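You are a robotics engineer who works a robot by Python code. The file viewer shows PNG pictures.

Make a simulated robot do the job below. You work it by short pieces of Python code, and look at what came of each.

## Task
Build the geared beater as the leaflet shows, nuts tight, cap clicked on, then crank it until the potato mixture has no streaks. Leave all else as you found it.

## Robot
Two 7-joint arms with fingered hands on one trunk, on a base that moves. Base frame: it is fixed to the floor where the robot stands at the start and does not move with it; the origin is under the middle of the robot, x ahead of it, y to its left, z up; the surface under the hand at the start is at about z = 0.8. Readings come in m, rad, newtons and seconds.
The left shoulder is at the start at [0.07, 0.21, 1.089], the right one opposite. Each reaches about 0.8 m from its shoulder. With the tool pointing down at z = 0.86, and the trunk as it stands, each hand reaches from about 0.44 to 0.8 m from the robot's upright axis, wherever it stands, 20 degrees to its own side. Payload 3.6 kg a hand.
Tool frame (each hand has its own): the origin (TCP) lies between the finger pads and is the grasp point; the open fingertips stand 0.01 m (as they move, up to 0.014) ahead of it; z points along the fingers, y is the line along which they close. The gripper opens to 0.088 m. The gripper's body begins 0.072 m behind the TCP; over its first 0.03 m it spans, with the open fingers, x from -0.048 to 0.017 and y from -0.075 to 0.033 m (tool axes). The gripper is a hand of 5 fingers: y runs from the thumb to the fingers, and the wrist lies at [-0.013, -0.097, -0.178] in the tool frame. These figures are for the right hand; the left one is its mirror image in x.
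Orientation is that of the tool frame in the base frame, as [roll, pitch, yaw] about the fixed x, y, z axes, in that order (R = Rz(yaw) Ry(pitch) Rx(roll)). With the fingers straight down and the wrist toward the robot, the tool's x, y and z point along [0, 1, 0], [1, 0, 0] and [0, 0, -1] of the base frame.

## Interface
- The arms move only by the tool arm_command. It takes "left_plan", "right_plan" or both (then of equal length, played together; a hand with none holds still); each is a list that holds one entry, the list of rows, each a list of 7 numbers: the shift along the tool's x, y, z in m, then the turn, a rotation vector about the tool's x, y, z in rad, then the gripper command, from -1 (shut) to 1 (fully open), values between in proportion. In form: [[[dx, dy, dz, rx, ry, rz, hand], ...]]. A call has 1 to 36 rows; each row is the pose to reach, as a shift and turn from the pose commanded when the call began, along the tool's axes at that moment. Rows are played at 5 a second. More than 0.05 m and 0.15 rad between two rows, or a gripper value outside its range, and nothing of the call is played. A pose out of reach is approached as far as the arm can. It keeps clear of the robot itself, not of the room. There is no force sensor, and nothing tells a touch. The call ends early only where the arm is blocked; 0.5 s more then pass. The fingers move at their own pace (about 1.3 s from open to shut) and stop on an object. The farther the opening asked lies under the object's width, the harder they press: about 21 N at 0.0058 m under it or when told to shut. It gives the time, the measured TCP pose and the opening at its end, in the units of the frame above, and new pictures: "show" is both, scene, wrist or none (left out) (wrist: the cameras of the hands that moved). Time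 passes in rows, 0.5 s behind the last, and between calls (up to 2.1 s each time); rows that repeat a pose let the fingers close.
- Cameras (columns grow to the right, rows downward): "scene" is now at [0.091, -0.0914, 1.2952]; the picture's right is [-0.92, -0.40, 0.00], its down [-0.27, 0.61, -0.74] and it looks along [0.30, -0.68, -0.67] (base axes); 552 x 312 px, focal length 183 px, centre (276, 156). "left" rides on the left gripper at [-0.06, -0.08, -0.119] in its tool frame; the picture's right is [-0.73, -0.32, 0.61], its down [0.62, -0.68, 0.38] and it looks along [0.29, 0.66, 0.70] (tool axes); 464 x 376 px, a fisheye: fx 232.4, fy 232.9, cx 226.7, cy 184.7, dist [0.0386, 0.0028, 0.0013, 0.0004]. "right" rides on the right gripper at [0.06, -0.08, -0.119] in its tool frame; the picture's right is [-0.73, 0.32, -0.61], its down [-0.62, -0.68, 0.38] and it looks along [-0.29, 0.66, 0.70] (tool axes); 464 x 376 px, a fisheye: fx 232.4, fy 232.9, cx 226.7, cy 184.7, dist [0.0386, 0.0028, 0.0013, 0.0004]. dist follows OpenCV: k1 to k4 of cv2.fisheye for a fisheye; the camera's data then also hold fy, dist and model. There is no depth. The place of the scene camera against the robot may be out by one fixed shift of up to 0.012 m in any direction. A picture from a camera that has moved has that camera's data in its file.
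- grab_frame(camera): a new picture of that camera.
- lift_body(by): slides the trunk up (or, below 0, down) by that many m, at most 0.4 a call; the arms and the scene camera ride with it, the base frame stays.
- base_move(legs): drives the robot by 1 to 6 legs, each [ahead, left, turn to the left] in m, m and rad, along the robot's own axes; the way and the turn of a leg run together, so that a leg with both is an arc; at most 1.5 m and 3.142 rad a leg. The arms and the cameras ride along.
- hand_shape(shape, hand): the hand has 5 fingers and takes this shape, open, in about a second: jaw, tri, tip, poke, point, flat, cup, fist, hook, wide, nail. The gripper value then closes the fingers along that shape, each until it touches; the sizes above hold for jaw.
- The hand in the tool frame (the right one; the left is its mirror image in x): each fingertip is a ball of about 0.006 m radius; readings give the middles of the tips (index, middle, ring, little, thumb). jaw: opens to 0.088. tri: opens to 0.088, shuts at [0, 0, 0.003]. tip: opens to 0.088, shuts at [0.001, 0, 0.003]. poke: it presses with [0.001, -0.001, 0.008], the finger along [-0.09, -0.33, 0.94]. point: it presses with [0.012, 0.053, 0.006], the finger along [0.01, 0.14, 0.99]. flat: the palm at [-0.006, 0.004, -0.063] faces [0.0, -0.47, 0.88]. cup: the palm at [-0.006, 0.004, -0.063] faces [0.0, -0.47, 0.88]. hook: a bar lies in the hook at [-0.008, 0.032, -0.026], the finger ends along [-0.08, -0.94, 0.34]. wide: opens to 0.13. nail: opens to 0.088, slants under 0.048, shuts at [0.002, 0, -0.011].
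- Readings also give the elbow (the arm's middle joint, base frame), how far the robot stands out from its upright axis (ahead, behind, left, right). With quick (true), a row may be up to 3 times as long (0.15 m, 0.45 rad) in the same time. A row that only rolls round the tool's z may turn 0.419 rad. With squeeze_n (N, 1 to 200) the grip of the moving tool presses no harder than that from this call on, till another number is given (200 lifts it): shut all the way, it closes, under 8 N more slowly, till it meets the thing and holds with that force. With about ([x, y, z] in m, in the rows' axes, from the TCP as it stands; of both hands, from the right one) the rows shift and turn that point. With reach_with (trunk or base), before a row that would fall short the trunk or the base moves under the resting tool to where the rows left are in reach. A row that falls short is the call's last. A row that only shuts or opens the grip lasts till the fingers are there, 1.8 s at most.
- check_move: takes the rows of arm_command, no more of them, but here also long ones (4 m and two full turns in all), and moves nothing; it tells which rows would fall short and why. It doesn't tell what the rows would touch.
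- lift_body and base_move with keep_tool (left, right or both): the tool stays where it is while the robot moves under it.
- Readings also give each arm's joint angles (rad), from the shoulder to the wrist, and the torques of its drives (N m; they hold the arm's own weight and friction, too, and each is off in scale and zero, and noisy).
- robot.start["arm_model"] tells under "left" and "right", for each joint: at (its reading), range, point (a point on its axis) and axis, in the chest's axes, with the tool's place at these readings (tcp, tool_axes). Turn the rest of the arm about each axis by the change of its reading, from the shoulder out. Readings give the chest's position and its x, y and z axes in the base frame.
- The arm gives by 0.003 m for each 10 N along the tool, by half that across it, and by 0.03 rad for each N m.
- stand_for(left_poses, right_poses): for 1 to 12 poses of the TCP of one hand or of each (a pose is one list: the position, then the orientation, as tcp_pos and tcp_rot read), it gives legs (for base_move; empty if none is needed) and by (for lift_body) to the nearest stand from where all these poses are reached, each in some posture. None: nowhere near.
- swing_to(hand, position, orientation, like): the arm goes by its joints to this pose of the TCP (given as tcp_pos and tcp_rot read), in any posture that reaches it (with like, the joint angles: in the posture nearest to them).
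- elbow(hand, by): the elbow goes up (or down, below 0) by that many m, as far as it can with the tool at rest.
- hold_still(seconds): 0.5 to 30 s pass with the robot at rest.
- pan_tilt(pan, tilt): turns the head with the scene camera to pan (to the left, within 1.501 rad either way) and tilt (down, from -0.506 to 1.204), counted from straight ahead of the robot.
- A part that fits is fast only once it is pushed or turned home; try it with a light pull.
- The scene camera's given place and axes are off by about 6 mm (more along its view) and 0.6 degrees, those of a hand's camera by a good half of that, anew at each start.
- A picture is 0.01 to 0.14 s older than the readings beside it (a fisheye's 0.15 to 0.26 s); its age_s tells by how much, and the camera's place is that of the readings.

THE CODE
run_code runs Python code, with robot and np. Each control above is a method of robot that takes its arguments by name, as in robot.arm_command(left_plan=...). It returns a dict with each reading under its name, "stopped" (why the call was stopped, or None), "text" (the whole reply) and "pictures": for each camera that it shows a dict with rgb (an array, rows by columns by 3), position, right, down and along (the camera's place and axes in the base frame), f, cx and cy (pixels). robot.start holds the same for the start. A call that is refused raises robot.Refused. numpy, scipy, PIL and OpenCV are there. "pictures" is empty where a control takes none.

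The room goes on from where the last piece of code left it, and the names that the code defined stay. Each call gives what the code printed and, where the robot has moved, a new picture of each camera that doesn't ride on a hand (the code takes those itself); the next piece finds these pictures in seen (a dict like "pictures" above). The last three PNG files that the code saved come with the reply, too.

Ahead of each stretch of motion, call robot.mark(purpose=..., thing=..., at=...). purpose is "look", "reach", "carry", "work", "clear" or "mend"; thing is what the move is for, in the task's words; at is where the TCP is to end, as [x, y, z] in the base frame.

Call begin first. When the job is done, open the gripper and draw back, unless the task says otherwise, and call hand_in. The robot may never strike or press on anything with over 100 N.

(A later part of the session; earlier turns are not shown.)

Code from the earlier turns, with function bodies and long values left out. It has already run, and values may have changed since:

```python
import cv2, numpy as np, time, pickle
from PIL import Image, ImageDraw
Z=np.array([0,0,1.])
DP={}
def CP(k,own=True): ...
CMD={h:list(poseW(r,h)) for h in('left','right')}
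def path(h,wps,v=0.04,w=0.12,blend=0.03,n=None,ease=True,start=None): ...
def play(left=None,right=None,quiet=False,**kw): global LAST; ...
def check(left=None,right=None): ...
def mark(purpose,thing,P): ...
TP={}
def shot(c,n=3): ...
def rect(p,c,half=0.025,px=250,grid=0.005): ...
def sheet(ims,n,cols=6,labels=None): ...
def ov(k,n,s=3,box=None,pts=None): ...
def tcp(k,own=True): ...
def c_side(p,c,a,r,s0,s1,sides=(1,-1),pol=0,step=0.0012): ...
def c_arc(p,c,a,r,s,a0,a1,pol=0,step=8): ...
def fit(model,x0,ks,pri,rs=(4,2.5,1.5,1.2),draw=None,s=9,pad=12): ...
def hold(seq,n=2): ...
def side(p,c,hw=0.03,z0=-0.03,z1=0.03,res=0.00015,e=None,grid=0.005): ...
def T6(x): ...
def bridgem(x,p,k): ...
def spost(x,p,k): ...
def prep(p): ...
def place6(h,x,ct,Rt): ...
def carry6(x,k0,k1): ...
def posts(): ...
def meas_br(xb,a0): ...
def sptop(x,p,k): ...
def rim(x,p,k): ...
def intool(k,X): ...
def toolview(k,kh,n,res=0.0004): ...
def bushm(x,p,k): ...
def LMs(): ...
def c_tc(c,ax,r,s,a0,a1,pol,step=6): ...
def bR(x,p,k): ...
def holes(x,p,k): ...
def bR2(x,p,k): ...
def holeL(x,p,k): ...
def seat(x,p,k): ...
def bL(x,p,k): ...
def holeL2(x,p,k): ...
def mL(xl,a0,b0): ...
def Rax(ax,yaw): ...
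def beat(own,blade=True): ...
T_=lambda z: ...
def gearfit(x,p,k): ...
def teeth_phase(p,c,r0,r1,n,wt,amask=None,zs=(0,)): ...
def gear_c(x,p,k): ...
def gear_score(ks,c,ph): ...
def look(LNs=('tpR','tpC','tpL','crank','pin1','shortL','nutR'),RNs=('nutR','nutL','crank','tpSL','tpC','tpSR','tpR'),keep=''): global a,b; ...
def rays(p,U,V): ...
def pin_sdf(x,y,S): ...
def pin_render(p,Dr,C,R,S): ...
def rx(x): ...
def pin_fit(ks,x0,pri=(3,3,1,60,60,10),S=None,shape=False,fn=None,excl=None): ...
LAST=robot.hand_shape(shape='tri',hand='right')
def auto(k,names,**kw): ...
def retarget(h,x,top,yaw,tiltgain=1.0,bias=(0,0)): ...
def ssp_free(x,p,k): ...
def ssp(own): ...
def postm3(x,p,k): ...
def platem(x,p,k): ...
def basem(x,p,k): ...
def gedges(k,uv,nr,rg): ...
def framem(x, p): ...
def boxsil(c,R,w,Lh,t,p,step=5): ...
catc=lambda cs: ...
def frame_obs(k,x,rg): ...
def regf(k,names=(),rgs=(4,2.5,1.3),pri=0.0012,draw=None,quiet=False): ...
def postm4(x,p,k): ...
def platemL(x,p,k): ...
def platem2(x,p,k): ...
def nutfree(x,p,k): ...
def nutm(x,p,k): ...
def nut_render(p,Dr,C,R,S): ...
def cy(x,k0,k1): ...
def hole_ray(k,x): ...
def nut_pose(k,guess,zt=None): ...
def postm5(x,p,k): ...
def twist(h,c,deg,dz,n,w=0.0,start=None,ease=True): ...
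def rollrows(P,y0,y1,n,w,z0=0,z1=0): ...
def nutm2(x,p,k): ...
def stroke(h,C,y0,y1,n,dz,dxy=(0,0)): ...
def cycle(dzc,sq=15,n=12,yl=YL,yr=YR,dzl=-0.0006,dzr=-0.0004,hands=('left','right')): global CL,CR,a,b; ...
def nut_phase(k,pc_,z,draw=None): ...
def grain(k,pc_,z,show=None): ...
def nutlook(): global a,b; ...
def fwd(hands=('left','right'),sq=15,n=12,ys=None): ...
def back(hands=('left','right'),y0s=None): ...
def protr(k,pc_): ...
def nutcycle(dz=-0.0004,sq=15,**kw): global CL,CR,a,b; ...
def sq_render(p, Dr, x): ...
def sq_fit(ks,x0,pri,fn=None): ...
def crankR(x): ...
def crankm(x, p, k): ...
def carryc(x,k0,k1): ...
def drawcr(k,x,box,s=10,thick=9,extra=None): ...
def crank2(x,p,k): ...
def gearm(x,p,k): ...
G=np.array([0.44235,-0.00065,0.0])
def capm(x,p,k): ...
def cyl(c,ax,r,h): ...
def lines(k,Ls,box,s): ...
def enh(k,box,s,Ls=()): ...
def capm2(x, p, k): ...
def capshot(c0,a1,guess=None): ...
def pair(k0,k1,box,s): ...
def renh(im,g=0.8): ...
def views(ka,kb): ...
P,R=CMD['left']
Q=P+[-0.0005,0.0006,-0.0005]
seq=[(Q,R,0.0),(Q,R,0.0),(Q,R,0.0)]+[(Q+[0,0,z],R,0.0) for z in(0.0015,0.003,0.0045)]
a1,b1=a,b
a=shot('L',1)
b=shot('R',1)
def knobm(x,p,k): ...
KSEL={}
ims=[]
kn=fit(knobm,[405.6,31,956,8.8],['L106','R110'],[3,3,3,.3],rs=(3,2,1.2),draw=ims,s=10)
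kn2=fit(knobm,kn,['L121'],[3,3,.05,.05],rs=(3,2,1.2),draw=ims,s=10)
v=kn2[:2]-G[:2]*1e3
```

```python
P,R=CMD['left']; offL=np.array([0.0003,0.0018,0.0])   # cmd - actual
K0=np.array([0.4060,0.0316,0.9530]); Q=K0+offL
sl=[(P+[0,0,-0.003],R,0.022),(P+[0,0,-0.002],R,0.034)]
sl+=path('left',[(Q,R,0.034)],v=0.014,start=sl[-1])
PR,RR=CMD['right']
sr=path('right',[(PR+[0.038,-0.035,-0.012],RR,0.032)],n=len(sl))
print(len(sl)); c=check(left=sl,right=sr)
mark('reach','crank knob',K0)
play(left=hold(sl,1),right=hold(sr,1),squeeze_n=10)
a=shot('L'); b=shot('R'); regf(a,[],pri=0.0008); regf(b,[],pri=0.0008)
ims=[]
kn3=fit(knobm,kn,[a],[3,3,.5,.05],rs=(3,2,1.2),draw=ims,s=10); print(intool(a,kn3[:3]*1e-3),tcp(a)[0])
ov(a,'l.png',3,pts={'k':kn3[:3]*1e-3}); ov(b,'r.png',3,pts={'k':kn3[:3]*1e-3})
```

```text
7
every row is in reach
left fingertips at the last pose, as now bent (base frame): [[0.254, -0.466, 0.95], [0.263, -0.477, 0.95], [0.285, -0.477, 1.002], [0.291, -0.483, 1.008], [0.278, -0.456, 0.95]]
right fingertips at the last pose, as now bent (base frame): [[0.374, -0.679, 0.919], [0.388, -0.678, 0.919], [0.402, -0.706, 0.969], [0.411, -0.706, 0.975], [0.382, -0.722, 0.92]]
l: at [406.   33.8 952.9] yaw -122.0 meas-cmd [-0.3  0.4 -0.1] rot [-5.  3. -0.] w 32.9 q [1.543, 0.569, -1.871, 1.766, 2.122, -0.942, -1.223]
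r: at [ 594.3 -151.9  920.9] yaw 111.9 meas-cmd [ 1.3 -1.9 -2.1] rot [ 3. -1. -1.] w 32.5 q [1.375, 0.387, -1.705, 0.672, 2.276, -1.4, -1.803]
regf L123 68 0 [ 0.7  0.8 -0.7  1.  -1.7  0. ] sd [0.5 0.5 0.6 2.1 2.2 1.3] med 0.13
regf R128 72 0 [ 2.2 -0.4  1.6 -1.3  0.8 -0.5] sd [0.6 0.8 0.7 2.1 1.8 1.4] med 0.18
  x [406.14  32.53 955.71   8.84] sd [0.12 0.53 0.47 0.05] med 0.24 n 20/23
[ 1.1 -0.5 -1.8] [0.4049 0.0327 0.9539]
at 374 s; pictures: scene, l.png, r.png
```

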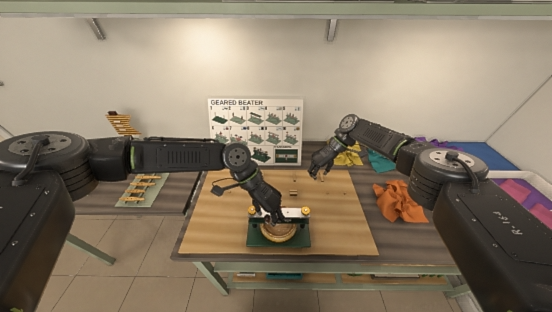

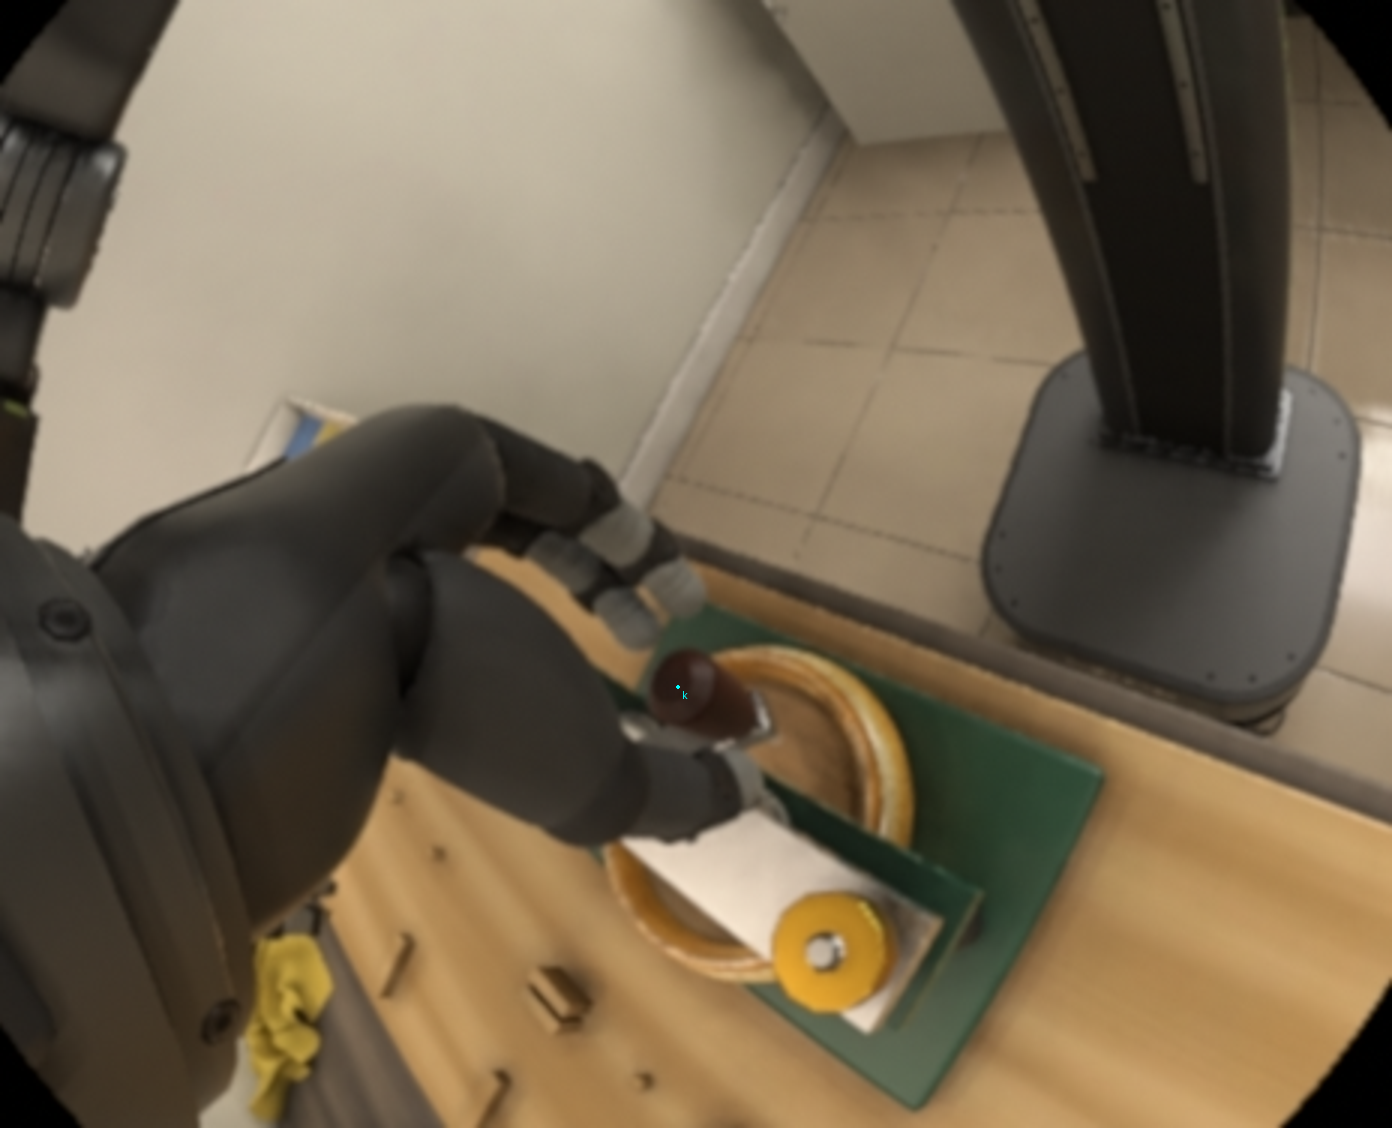

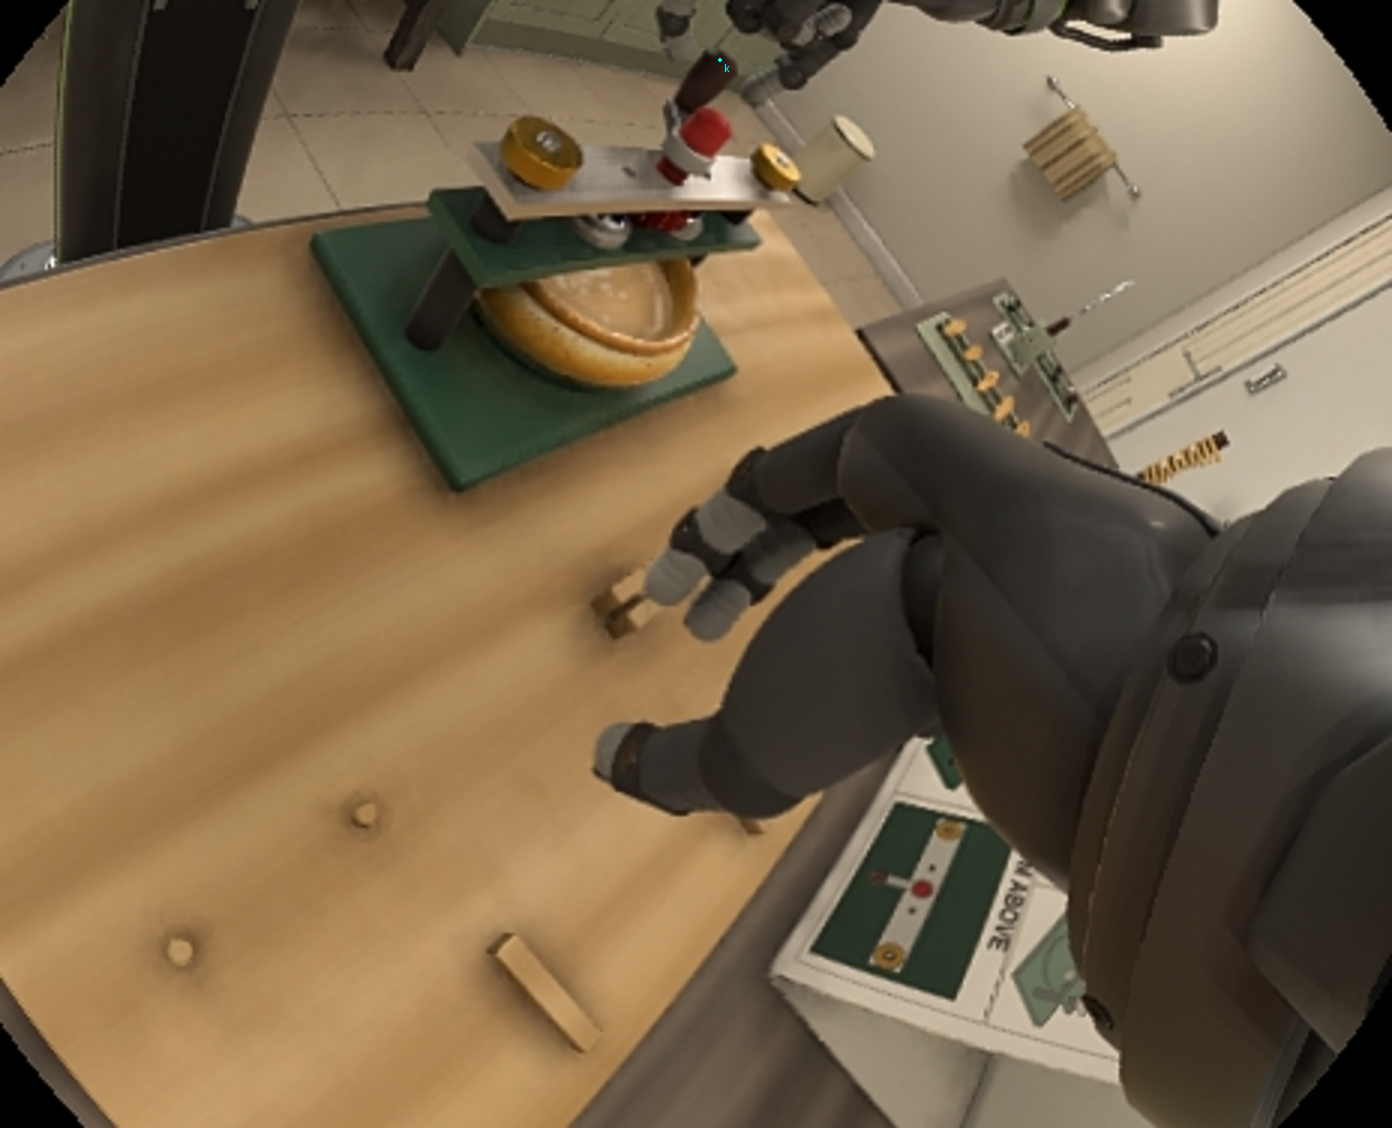

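```python
P,R=CMD['left']; bbase=b; sbase=shot('S')
Cc=G[:2]+[0.0004,0.0006]
def circ(angs,r,z,w=0.0):
    r=np.broadcast_to(r,np.shape(angs)); z=np.broadcast_to(z,np.shape(angs))
    return [(np.array([Cc[0]+ri*np.cos(np.radians(t)),Cc[1]+ri*np.sin(np.radians(t)),zi]),R,w) for t,ri,zi in zip(angs,r,z)]
full=circ(138-np.arange(1,25)*15.0,0.048,0.953); c=check(left=full)
Q=np.array([0.4068,0.0327,0.9505])
seq=[(Q,R,0.024),(Q,R,0.0),(Q,R,0.0)]
angs=138-np.cumsum([4,8,11,12,12,12,12,12,12,12,9,4])
seq+=circ(angs,np.linspace(0.0478,0.046,12).clip(0.046,0.0475),np.minimum(0.9505+np.arange(1,13)*0.001,0.9535))
TH=angs[-1]
mark('work','crank',seq[-1][0])
play(left=seq,squeeze_n=12)
print(LAST['left_fingertips'],LAST['left_joint torques'])
a=shot('L',1); b=shot('R',1); regf(a,[],pri=0.0008); DP[b]=DP[bbase].copy(); regf(b,[],pri=0.0008)
t=tcp(a)[0]; v=t[:2]-G[:2]; print(t,np.hypot(*v),np.degrees(np.arctan2(v[1],v[0])),TH)
ov(a,'l.png',5,box=(150,130,370,330),pts={})
sheet(pair(bbase,b,(100,0,280,170),5),'f.png',2)
```

```text
every row is in reach
left fingertips at the last pose, as now bent (base frame): [[0.246, -0.474, 0.951], [0.254, -0.485, 0.951], [0.286, -0.478, 0.999], [0.292, -0.484, 1.006], [0.287, -0.45, 0.95]]
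l: at [487.1  15.7 954.9] yaw -122.1 meas-cmd [0.6 1.5 1.4] rot [-4.  5. -2.] w 7.0 q [1.48, 0.38, -1.778, 1.332, 2.21, -1.133, -1.412]
[[-0.0081, 0.0075, 0.0028], [0.0072, 0.0097, 0.0025], [0.0201, -0.0046, -0.0562], [0.0304, -0.005, -0.0591], [0.0057, -0.0062, 0.0018]] [14.95, -0.05, 5.89, 0.48, 0.61, 0.56, 0.1]
regf L124 80 0 [ 1.2 -0.4 -0.4  0.   2.9 -0.2] sd [0.6 0.4 0.5 1.4 2.4 1.2] med 0.15
regf R129 66 0 [ 1.2 -0.5  1.2 -1.5  0.6 -0.7] sd [0.6 0.8 0.7 2.3 1.6 1.6] med 0.17
[0.4873 0.0151 0.954 ] 0.04762513685257024 19.281835612409797 18
at 379 s; pictures: scene, l.png, f.png
```

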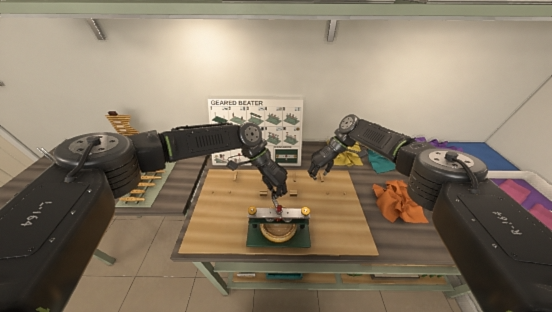

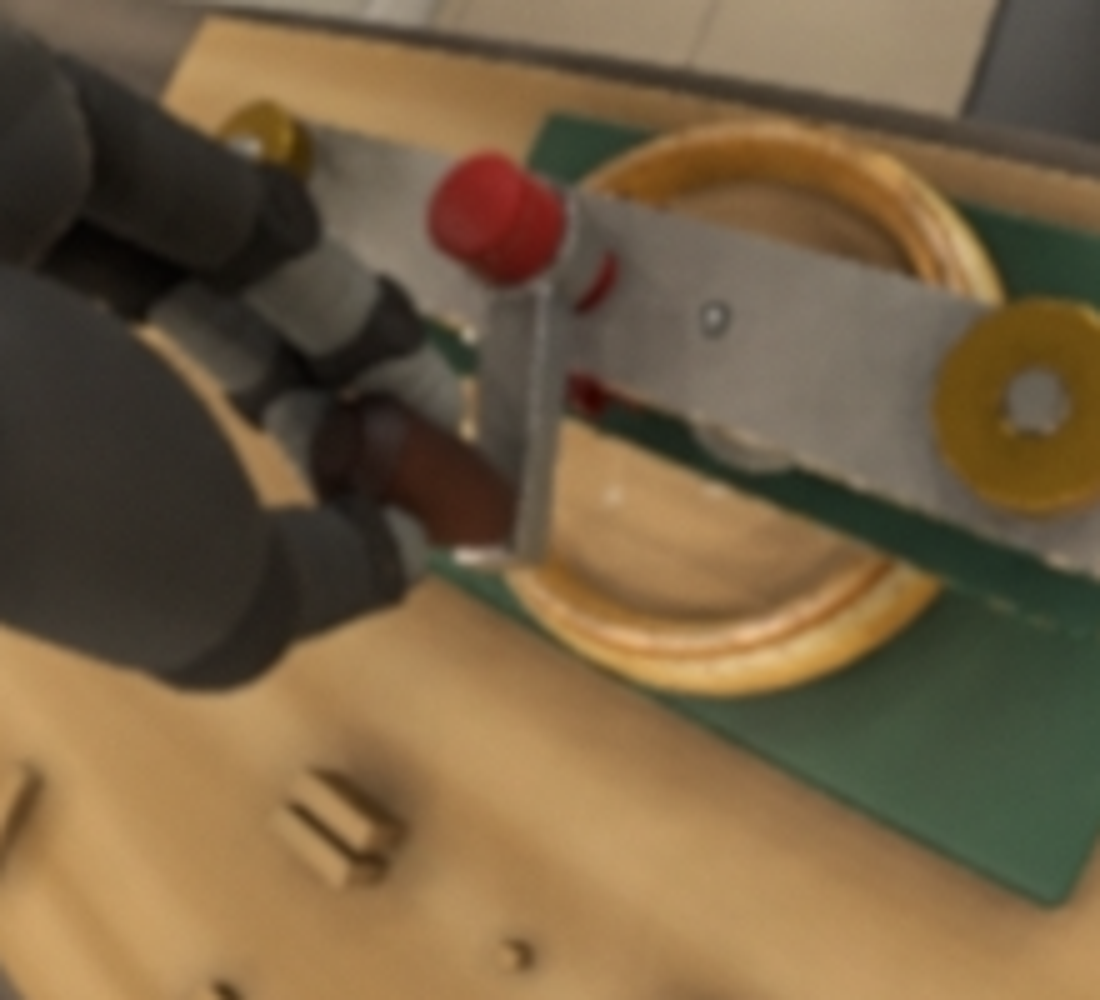

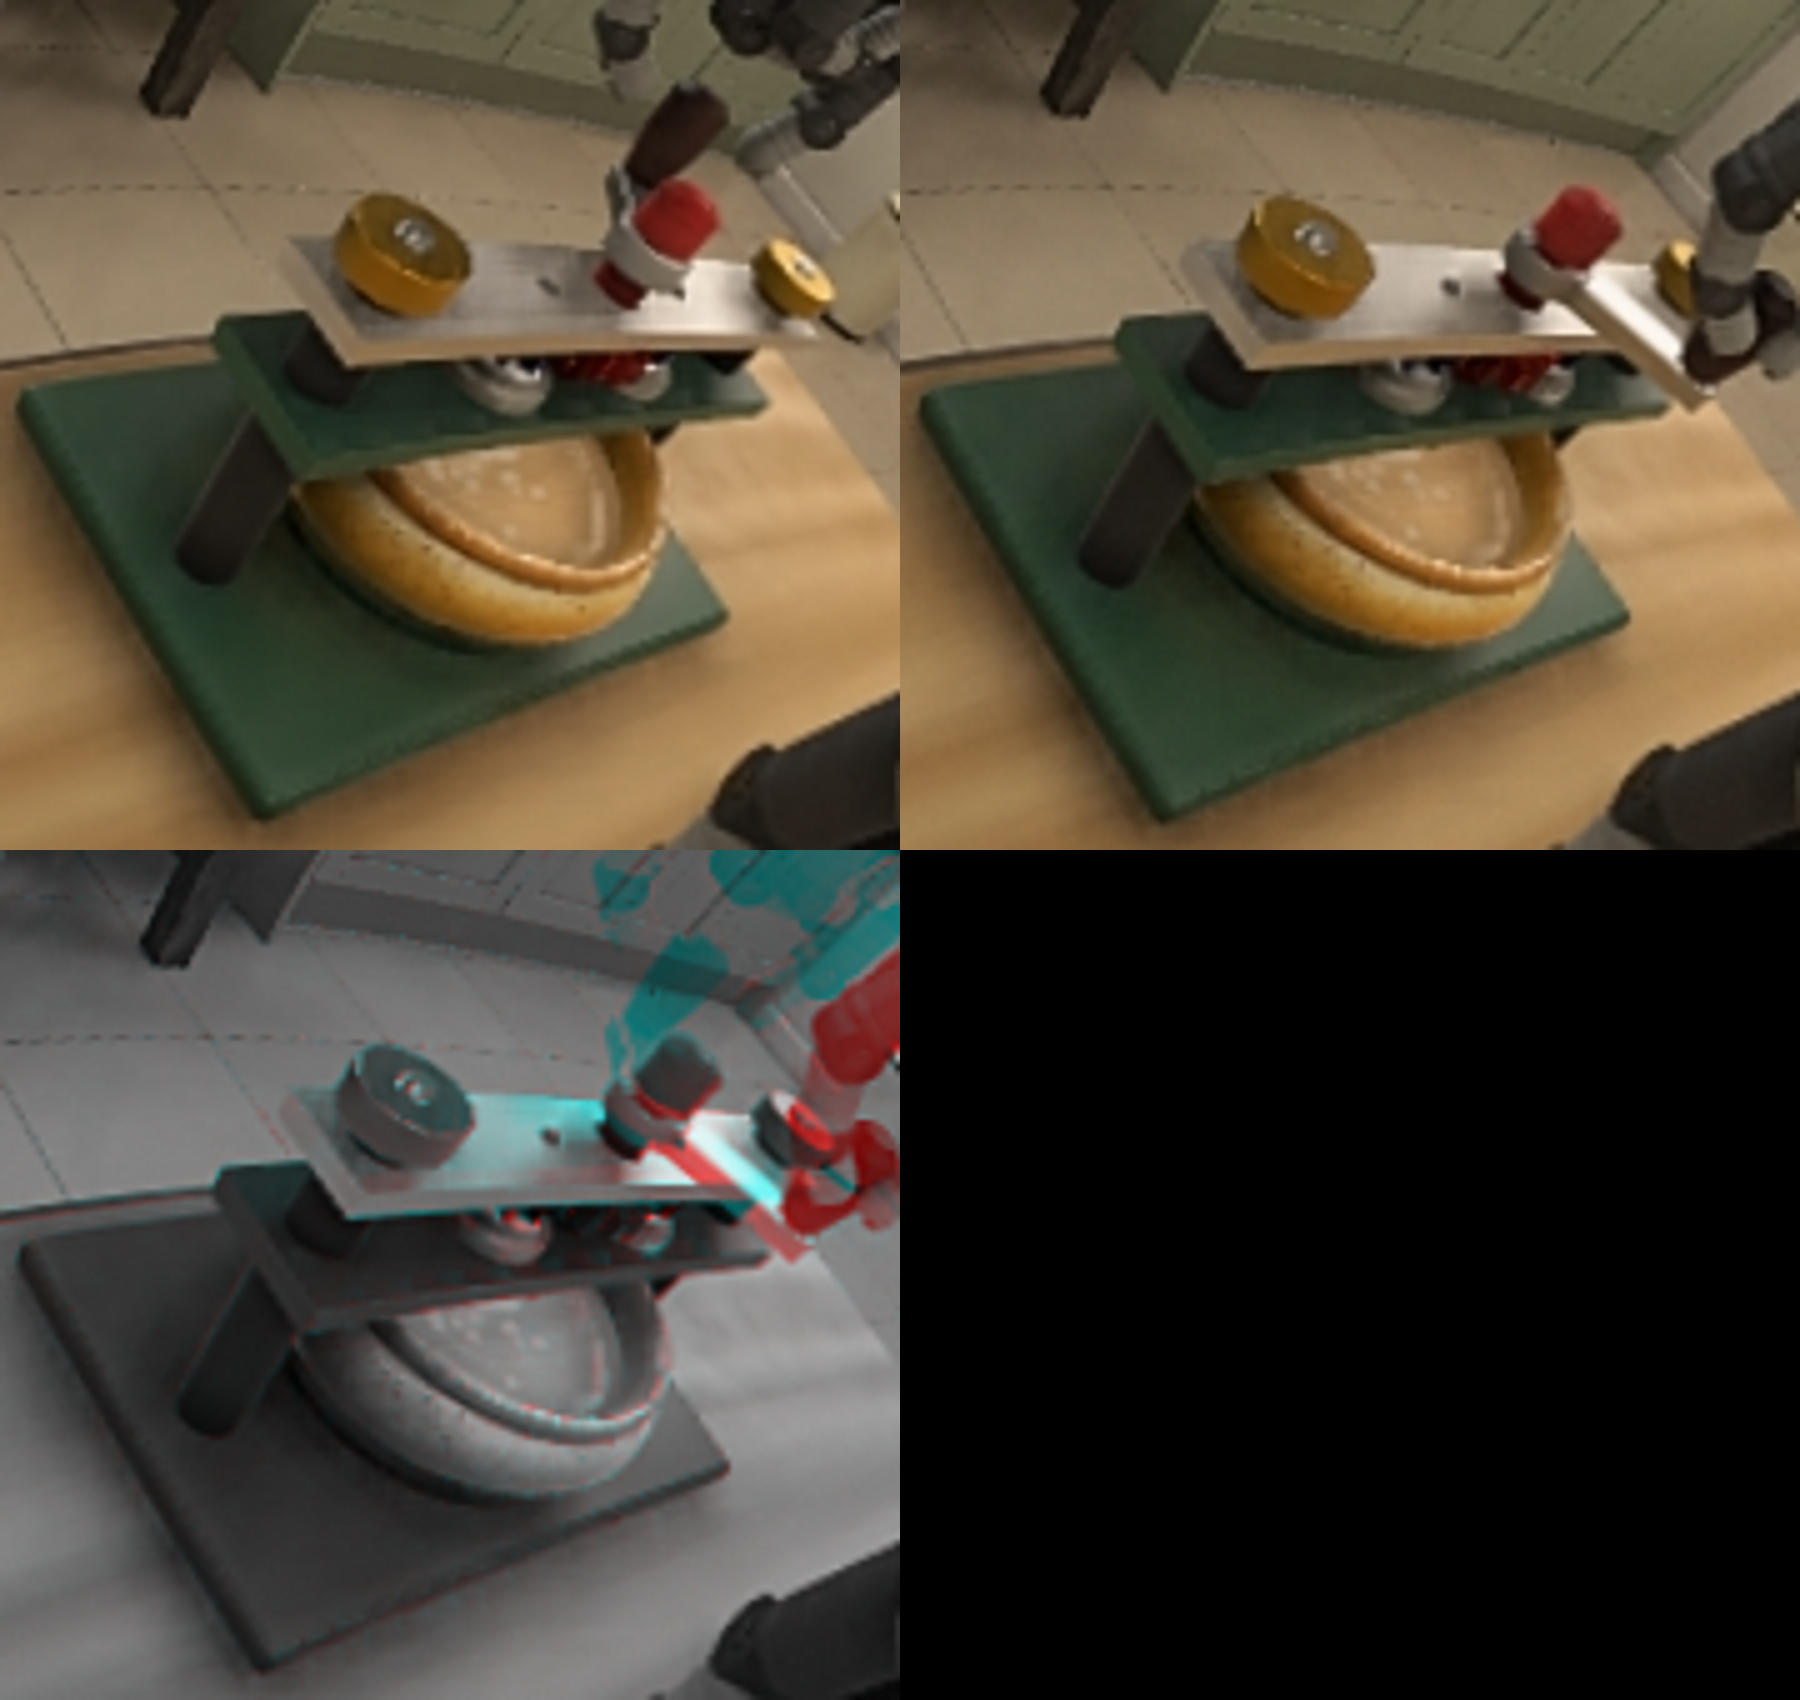

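```python
a=shot('L'); b=shot('R'); regf(a,[],pri=0.0008); DP[b]=DP[bbase].copy(); regf(b,[],pri=0.0008)
Pm,Rm=tcp(a); tips=Pm+TP[a]['tips']@Rm.T
th=np.radians(19); kc=G+[0.045*np.cos(th),0.045*np.sin(th),0.9613]
Ls=cyl(kc,Z,.009,.012)+cyl(kc-[0,0,.029],Z,.0065,0)+cyl(kc+[0,0,.004],Z,.005,0)+[np.array([t]) for t in tips[[0,1,4]]]
sheet([enh(a,(185,150,285,260),9,Ls),enh(b,(215,15,315,110),10,Ls)],'f.png',2)
sheet([enh(a,(185,150,285,260),9),enh(b,(215,15,315,110),10)],'g.png',2)
```

```text
regf L125 81 0 [ 1.3 -0.4 -0.3  0.1  3.4 -0.3] sd [0.6 0.4 0.5 1.4 2.4 1.2] med 0.13
regf R130 66 0 [ 1.  -0.5  1.1 -1.5  0.6 -0.9] sd [0.6 0.8 0.7 2.2 1.6 1.6] med 0.17
at 379 s; pictures: f.png, g.png
```

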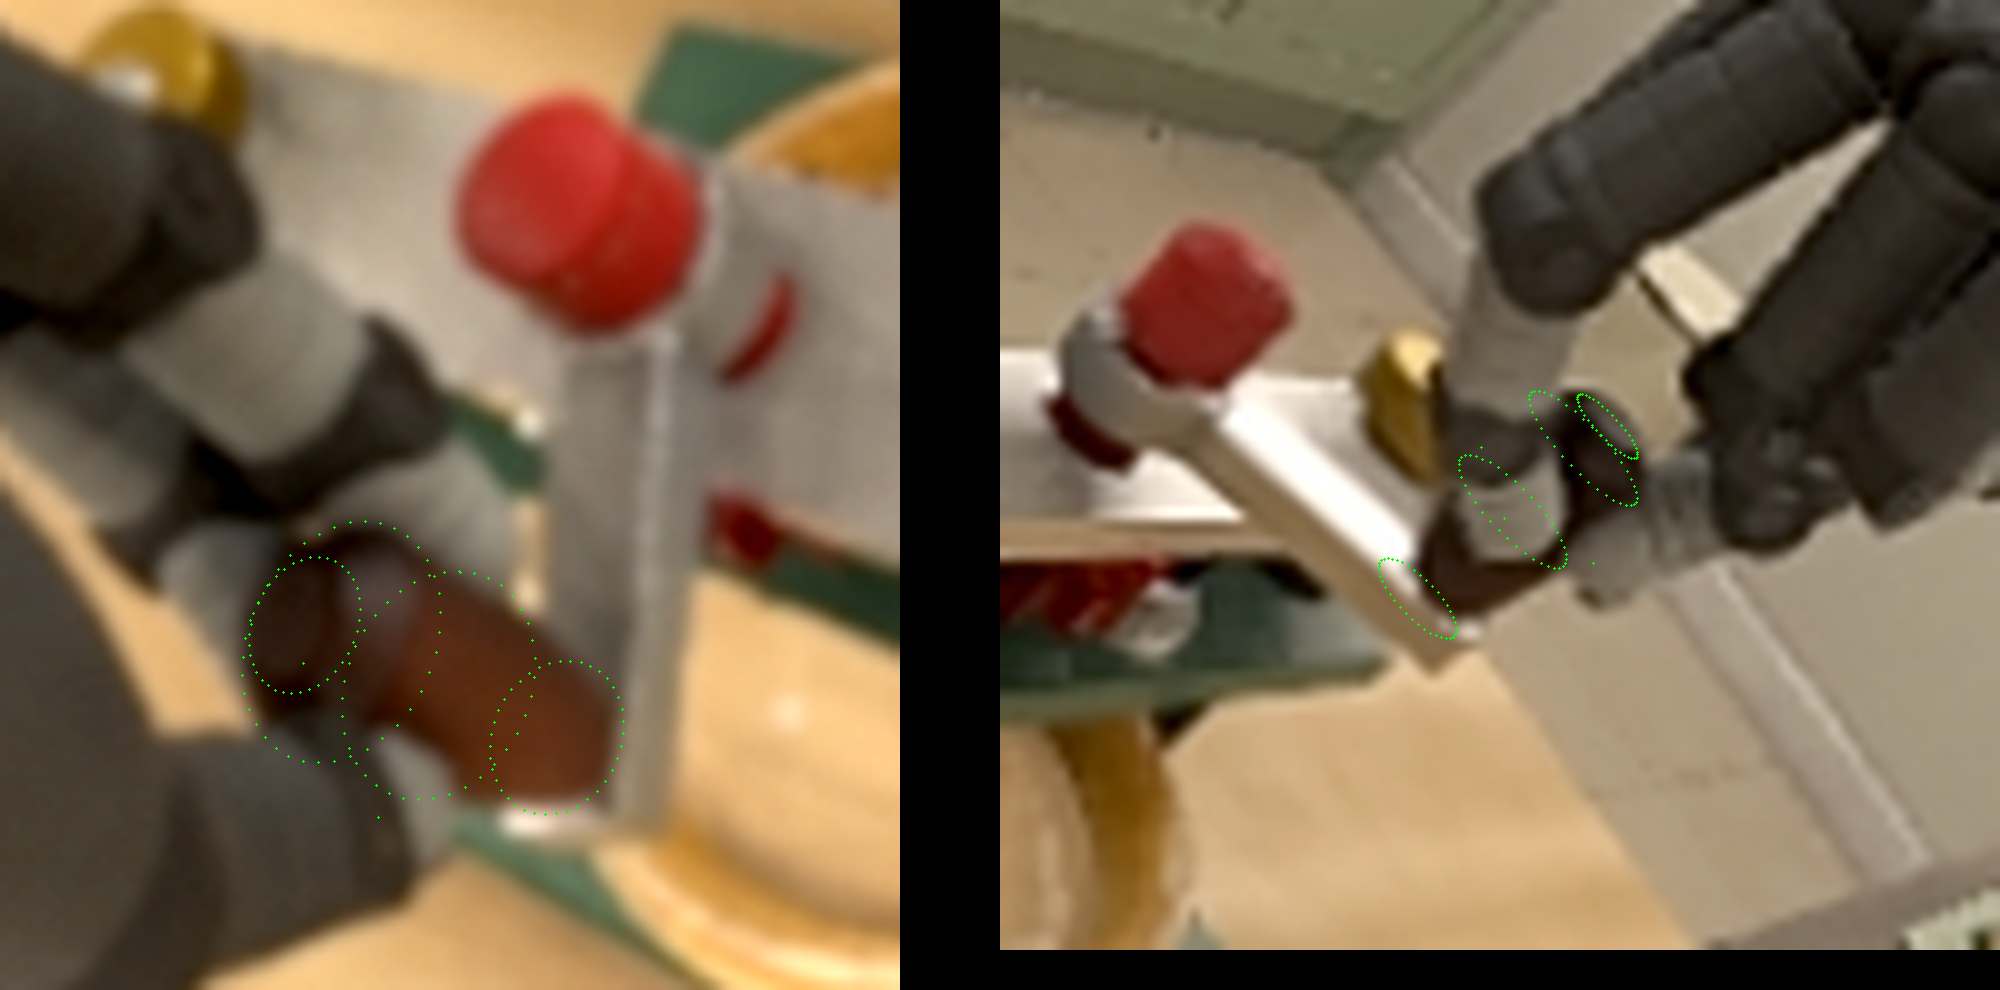

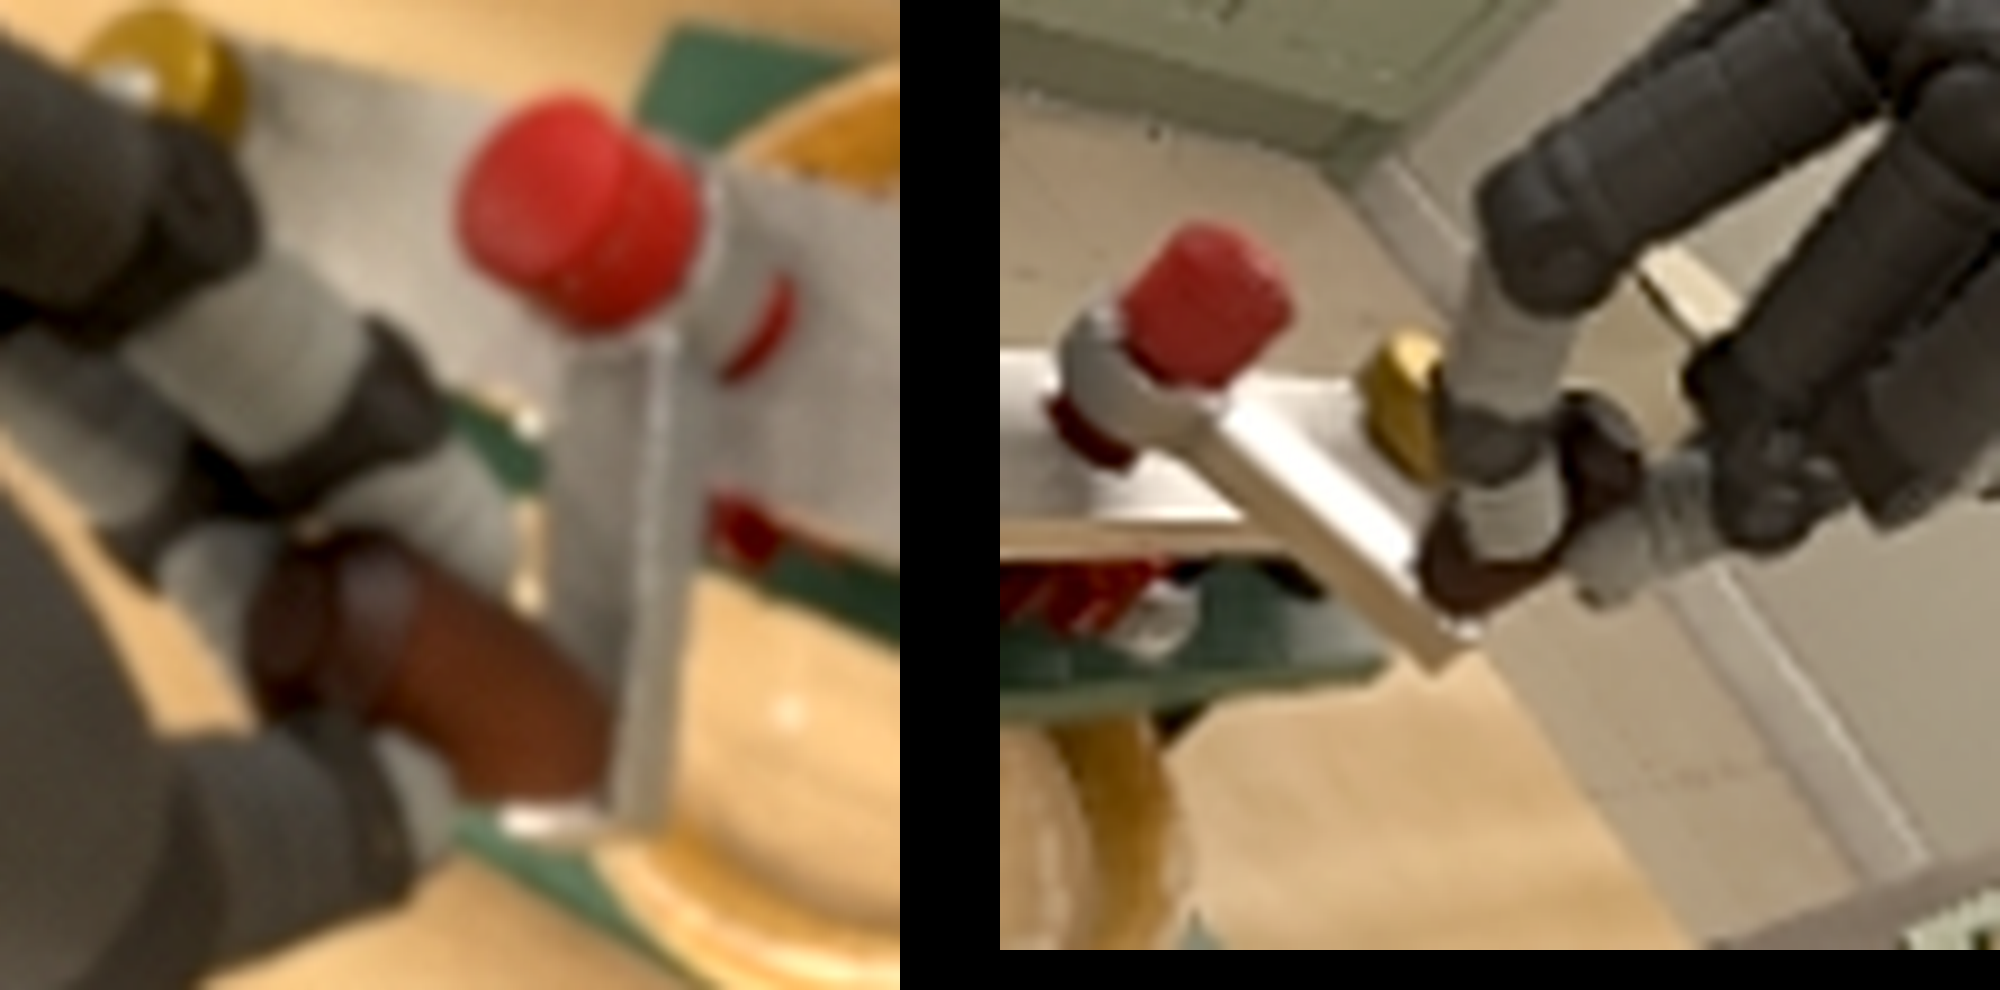

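```python
def crank(total,n,r=0.0465,z=0.953,ease=(True,True)):
    global TH
    v=np.ones(n)
    if ease[0]: v[0]=0.55
    if ease[1]: v[-1]=0.5
    angs=TH-np.cumsum(v)/v.sum()*total; TH=angs[-1]
    rr=np.full(n,r); rr[-1]=0.0455
    return circ(angs,rr,z)
def bowl(ks,fn,px=420):
    ims=[]
    for k in ks:
        I=rect(CP(k),np.array([0.4425,0,0.854]),half=0.06,px=px,grid=0); ImageDraw.Draw(I).text((2,2),k,fill=(255,255,0)); ims.append(I)
    sheet(ims,fn,min(4,len(ims)))
Cc=G[:2]+[0.0003,0.0003]
seq=crank(540,30)
mark('work','crank',seq[-1][0])
play(left=seq,squeeze_n=7)
print(LAST['left_fingertips'],LAST['left_joint torques'])
a=shot('L',2); b=shot('R',2); regf(a,[],pri=0.0008); DP[b]=DP[bbase].copy(); regf(b,[],pri=0.0008)
t=tcp(a)[0]; v=t[:2]-G[:2]; print(t,np.hypot(*v),np.degrees(np.arctan2(v[1],v[0])),TH%360)
ov(a,'l.png',4,box=(150,130,400,376),pts={})
sheet(pair(bbase,b,(100,0,280,170),5)[:2],'f.png',2)
```

```text
l: at [399.4 -15.3 953.6] yaw -122.0 meas-cmd [ 0.  -0.9  0.6] rot [-5.  3. -0.] w 0.0 q [1.553, 0.429, -1.888, 1.721, 2.122, -0.88, -1.145]
[[-0.0062, -0.0008, 0.0022], [0.008, 0.0005, 0.0031], [0.0205, -0.0048, -0.0509], [0.0309, -0.0061, -0.0565], [-0.0002, 0.0007, 0.0018]] [12.59, 0.54, 5.93, -0.07, 0.32, 0.01, -0.01]
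regf L126 37 0 [-0.9 -0.5 -0.5 -0.5 -0.7  0.1] sd [0.4 0.4 0.6 1.6 1.9 1.5] med 0.19
regf R131 63 0 [ 1.  -0.6  1.  -1.1  0.6 -1. ] sd [0.6 0.9 0.7 1.9 1.6 1.7] med 0.19
[ 0.3989 -0.0164  0.953 ] 0.04623308524662447 -160.11223622066098 198.0
at 387 s; pictures: scene, l.png, f.png
```

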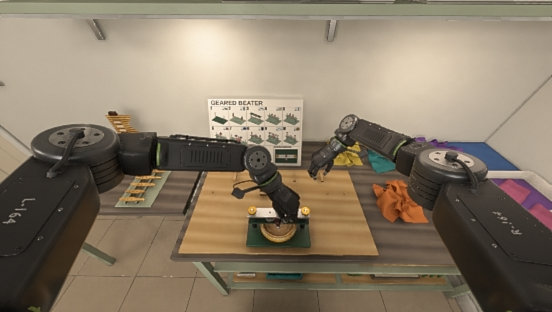

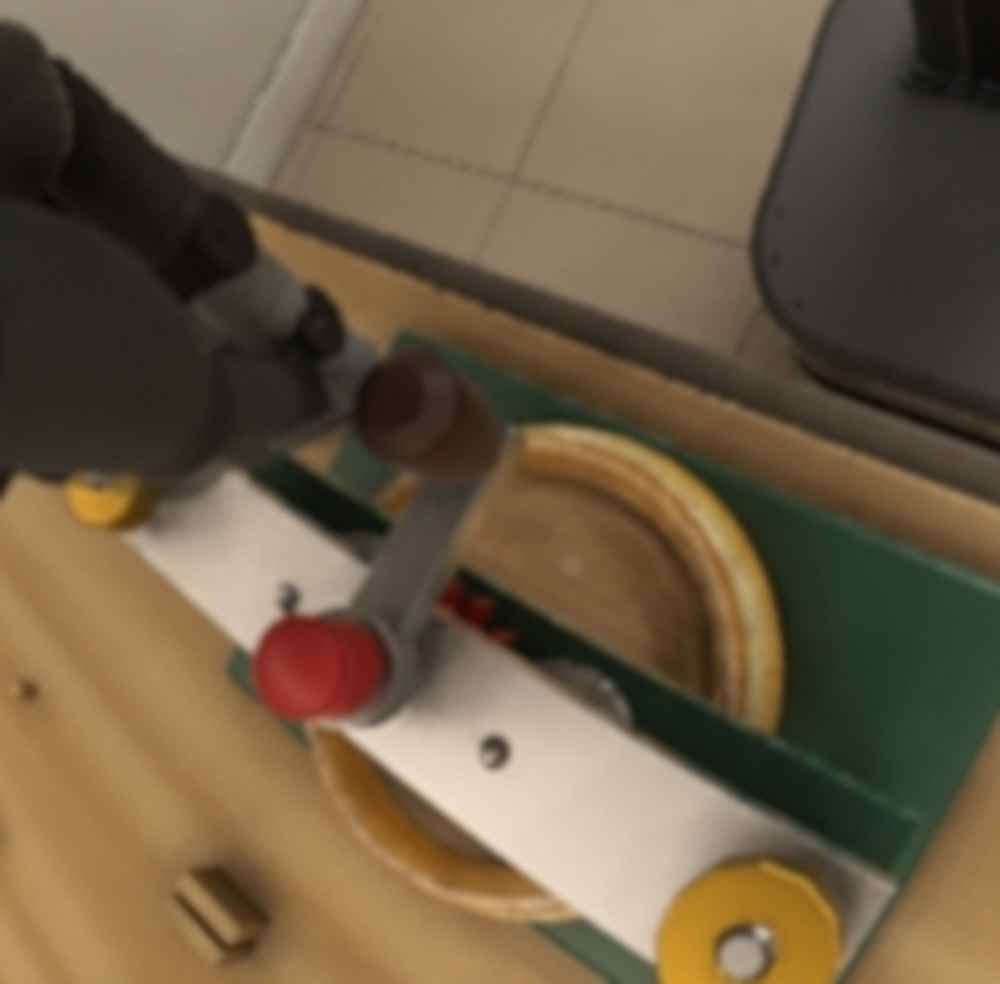

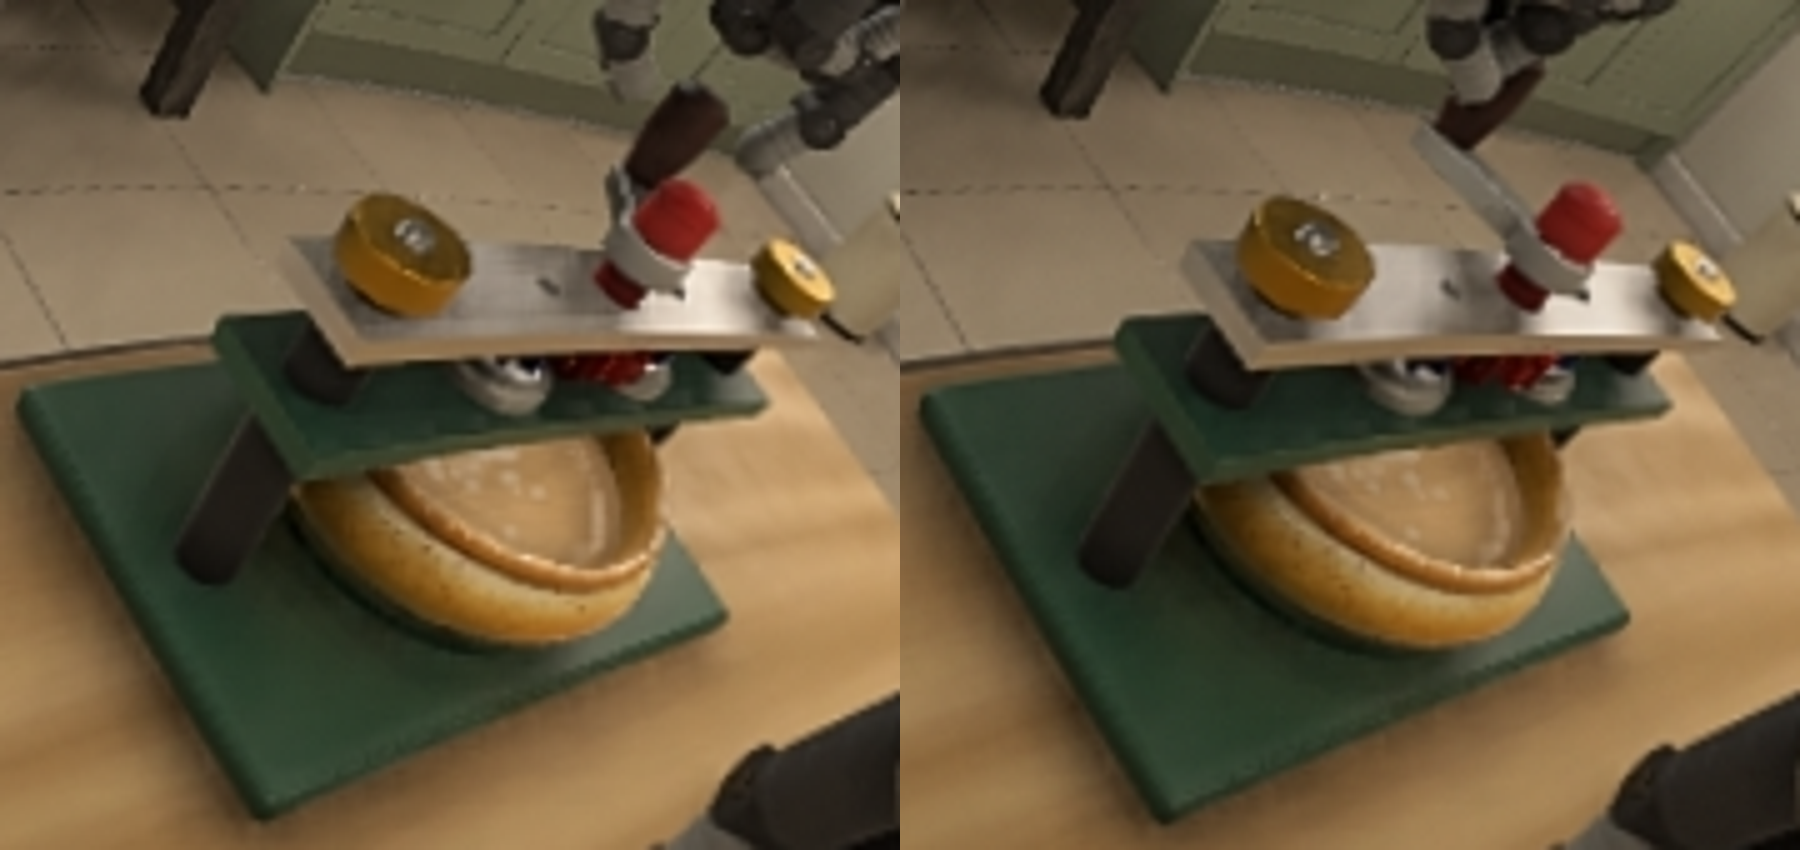

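```python
def crank(total,n,r=0.0465,z=0.953,w=0.004):
    global TH
    v=np.ones(n); v[0]=0.6; v[-1]=0.55
    angs=TH-np.cumsum(v)/v.sum()*total; TH=angs[-1]
    rr=np.full(n,r); rr[-1]=0.0455; rr[0]=(r+0.0455)/2
    return circ(angs,rr,z,w)
b0=b;a0=a
seq=crank(1080,36,r=0.0485,z=0.9515)
mark('work','crank',seq[-1][0])
play(left=seq,squeeze_n=10)
print(LAST['left_fingertips'],LAST['left_joint torques'])
a=shot('L',2); b=shot('R',2); regf(a,[],pri=0.0008); DP[b]=DP[bbase].copy(); regf(b,[],pri=0.0008)
t=tcp(a)[0]; v=t[:2]-G[:2]; print(t,np.hypot(*v),np.degrees(np.arctan2(v[1],v[0])),TH%360)
ov(a,'l.png',4,box=(150,130,400,376),pts={})
sheet(pair(b0,b,(100,0,280,170),5)[:2],'f.png',2)
bowl([bbase,b0,b,a],'g.png')
```

```text
l: at [397.5 -17.  951. ] yaw -122.0 meas-cmd [-1.9 -2.6 -0.5] rot [-6.  1. -1.] w 4.2 q [1.593, 0.412, -1.948, 1.728, 2.169, -0.833, -1.171]
[[-0.0067, 0.0088, 0.0031], [0.0063, 0.0077, 0.0037], [0.0211, -0.006, -0.0473], [0.0302, -0.0076, -0.0522], [0.0, -0.0083, 0.0021]] [12.78, 0.94, 5.84, 0.11, 0.35, 0.02, -0.01]
regf L127 29 0 [-2.   2.2 -0.4  1.1  0.5 -0. ] sd [0.4 0.6 0.6 2.2 1.8 1.5] med 0.06
regf R132 65 0 [-1.7  1.6  1.7  0.7  1.6  1. ] sd [0.8 1.5 0.7 1.8 2.5 1.7] med 0.14
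[ 0.393  -0.0156  0.9502] 0.05151521444567249 -163.17229625827943 198.0
at 395 s; pictures: scene, l.png, f.png, g.png
```

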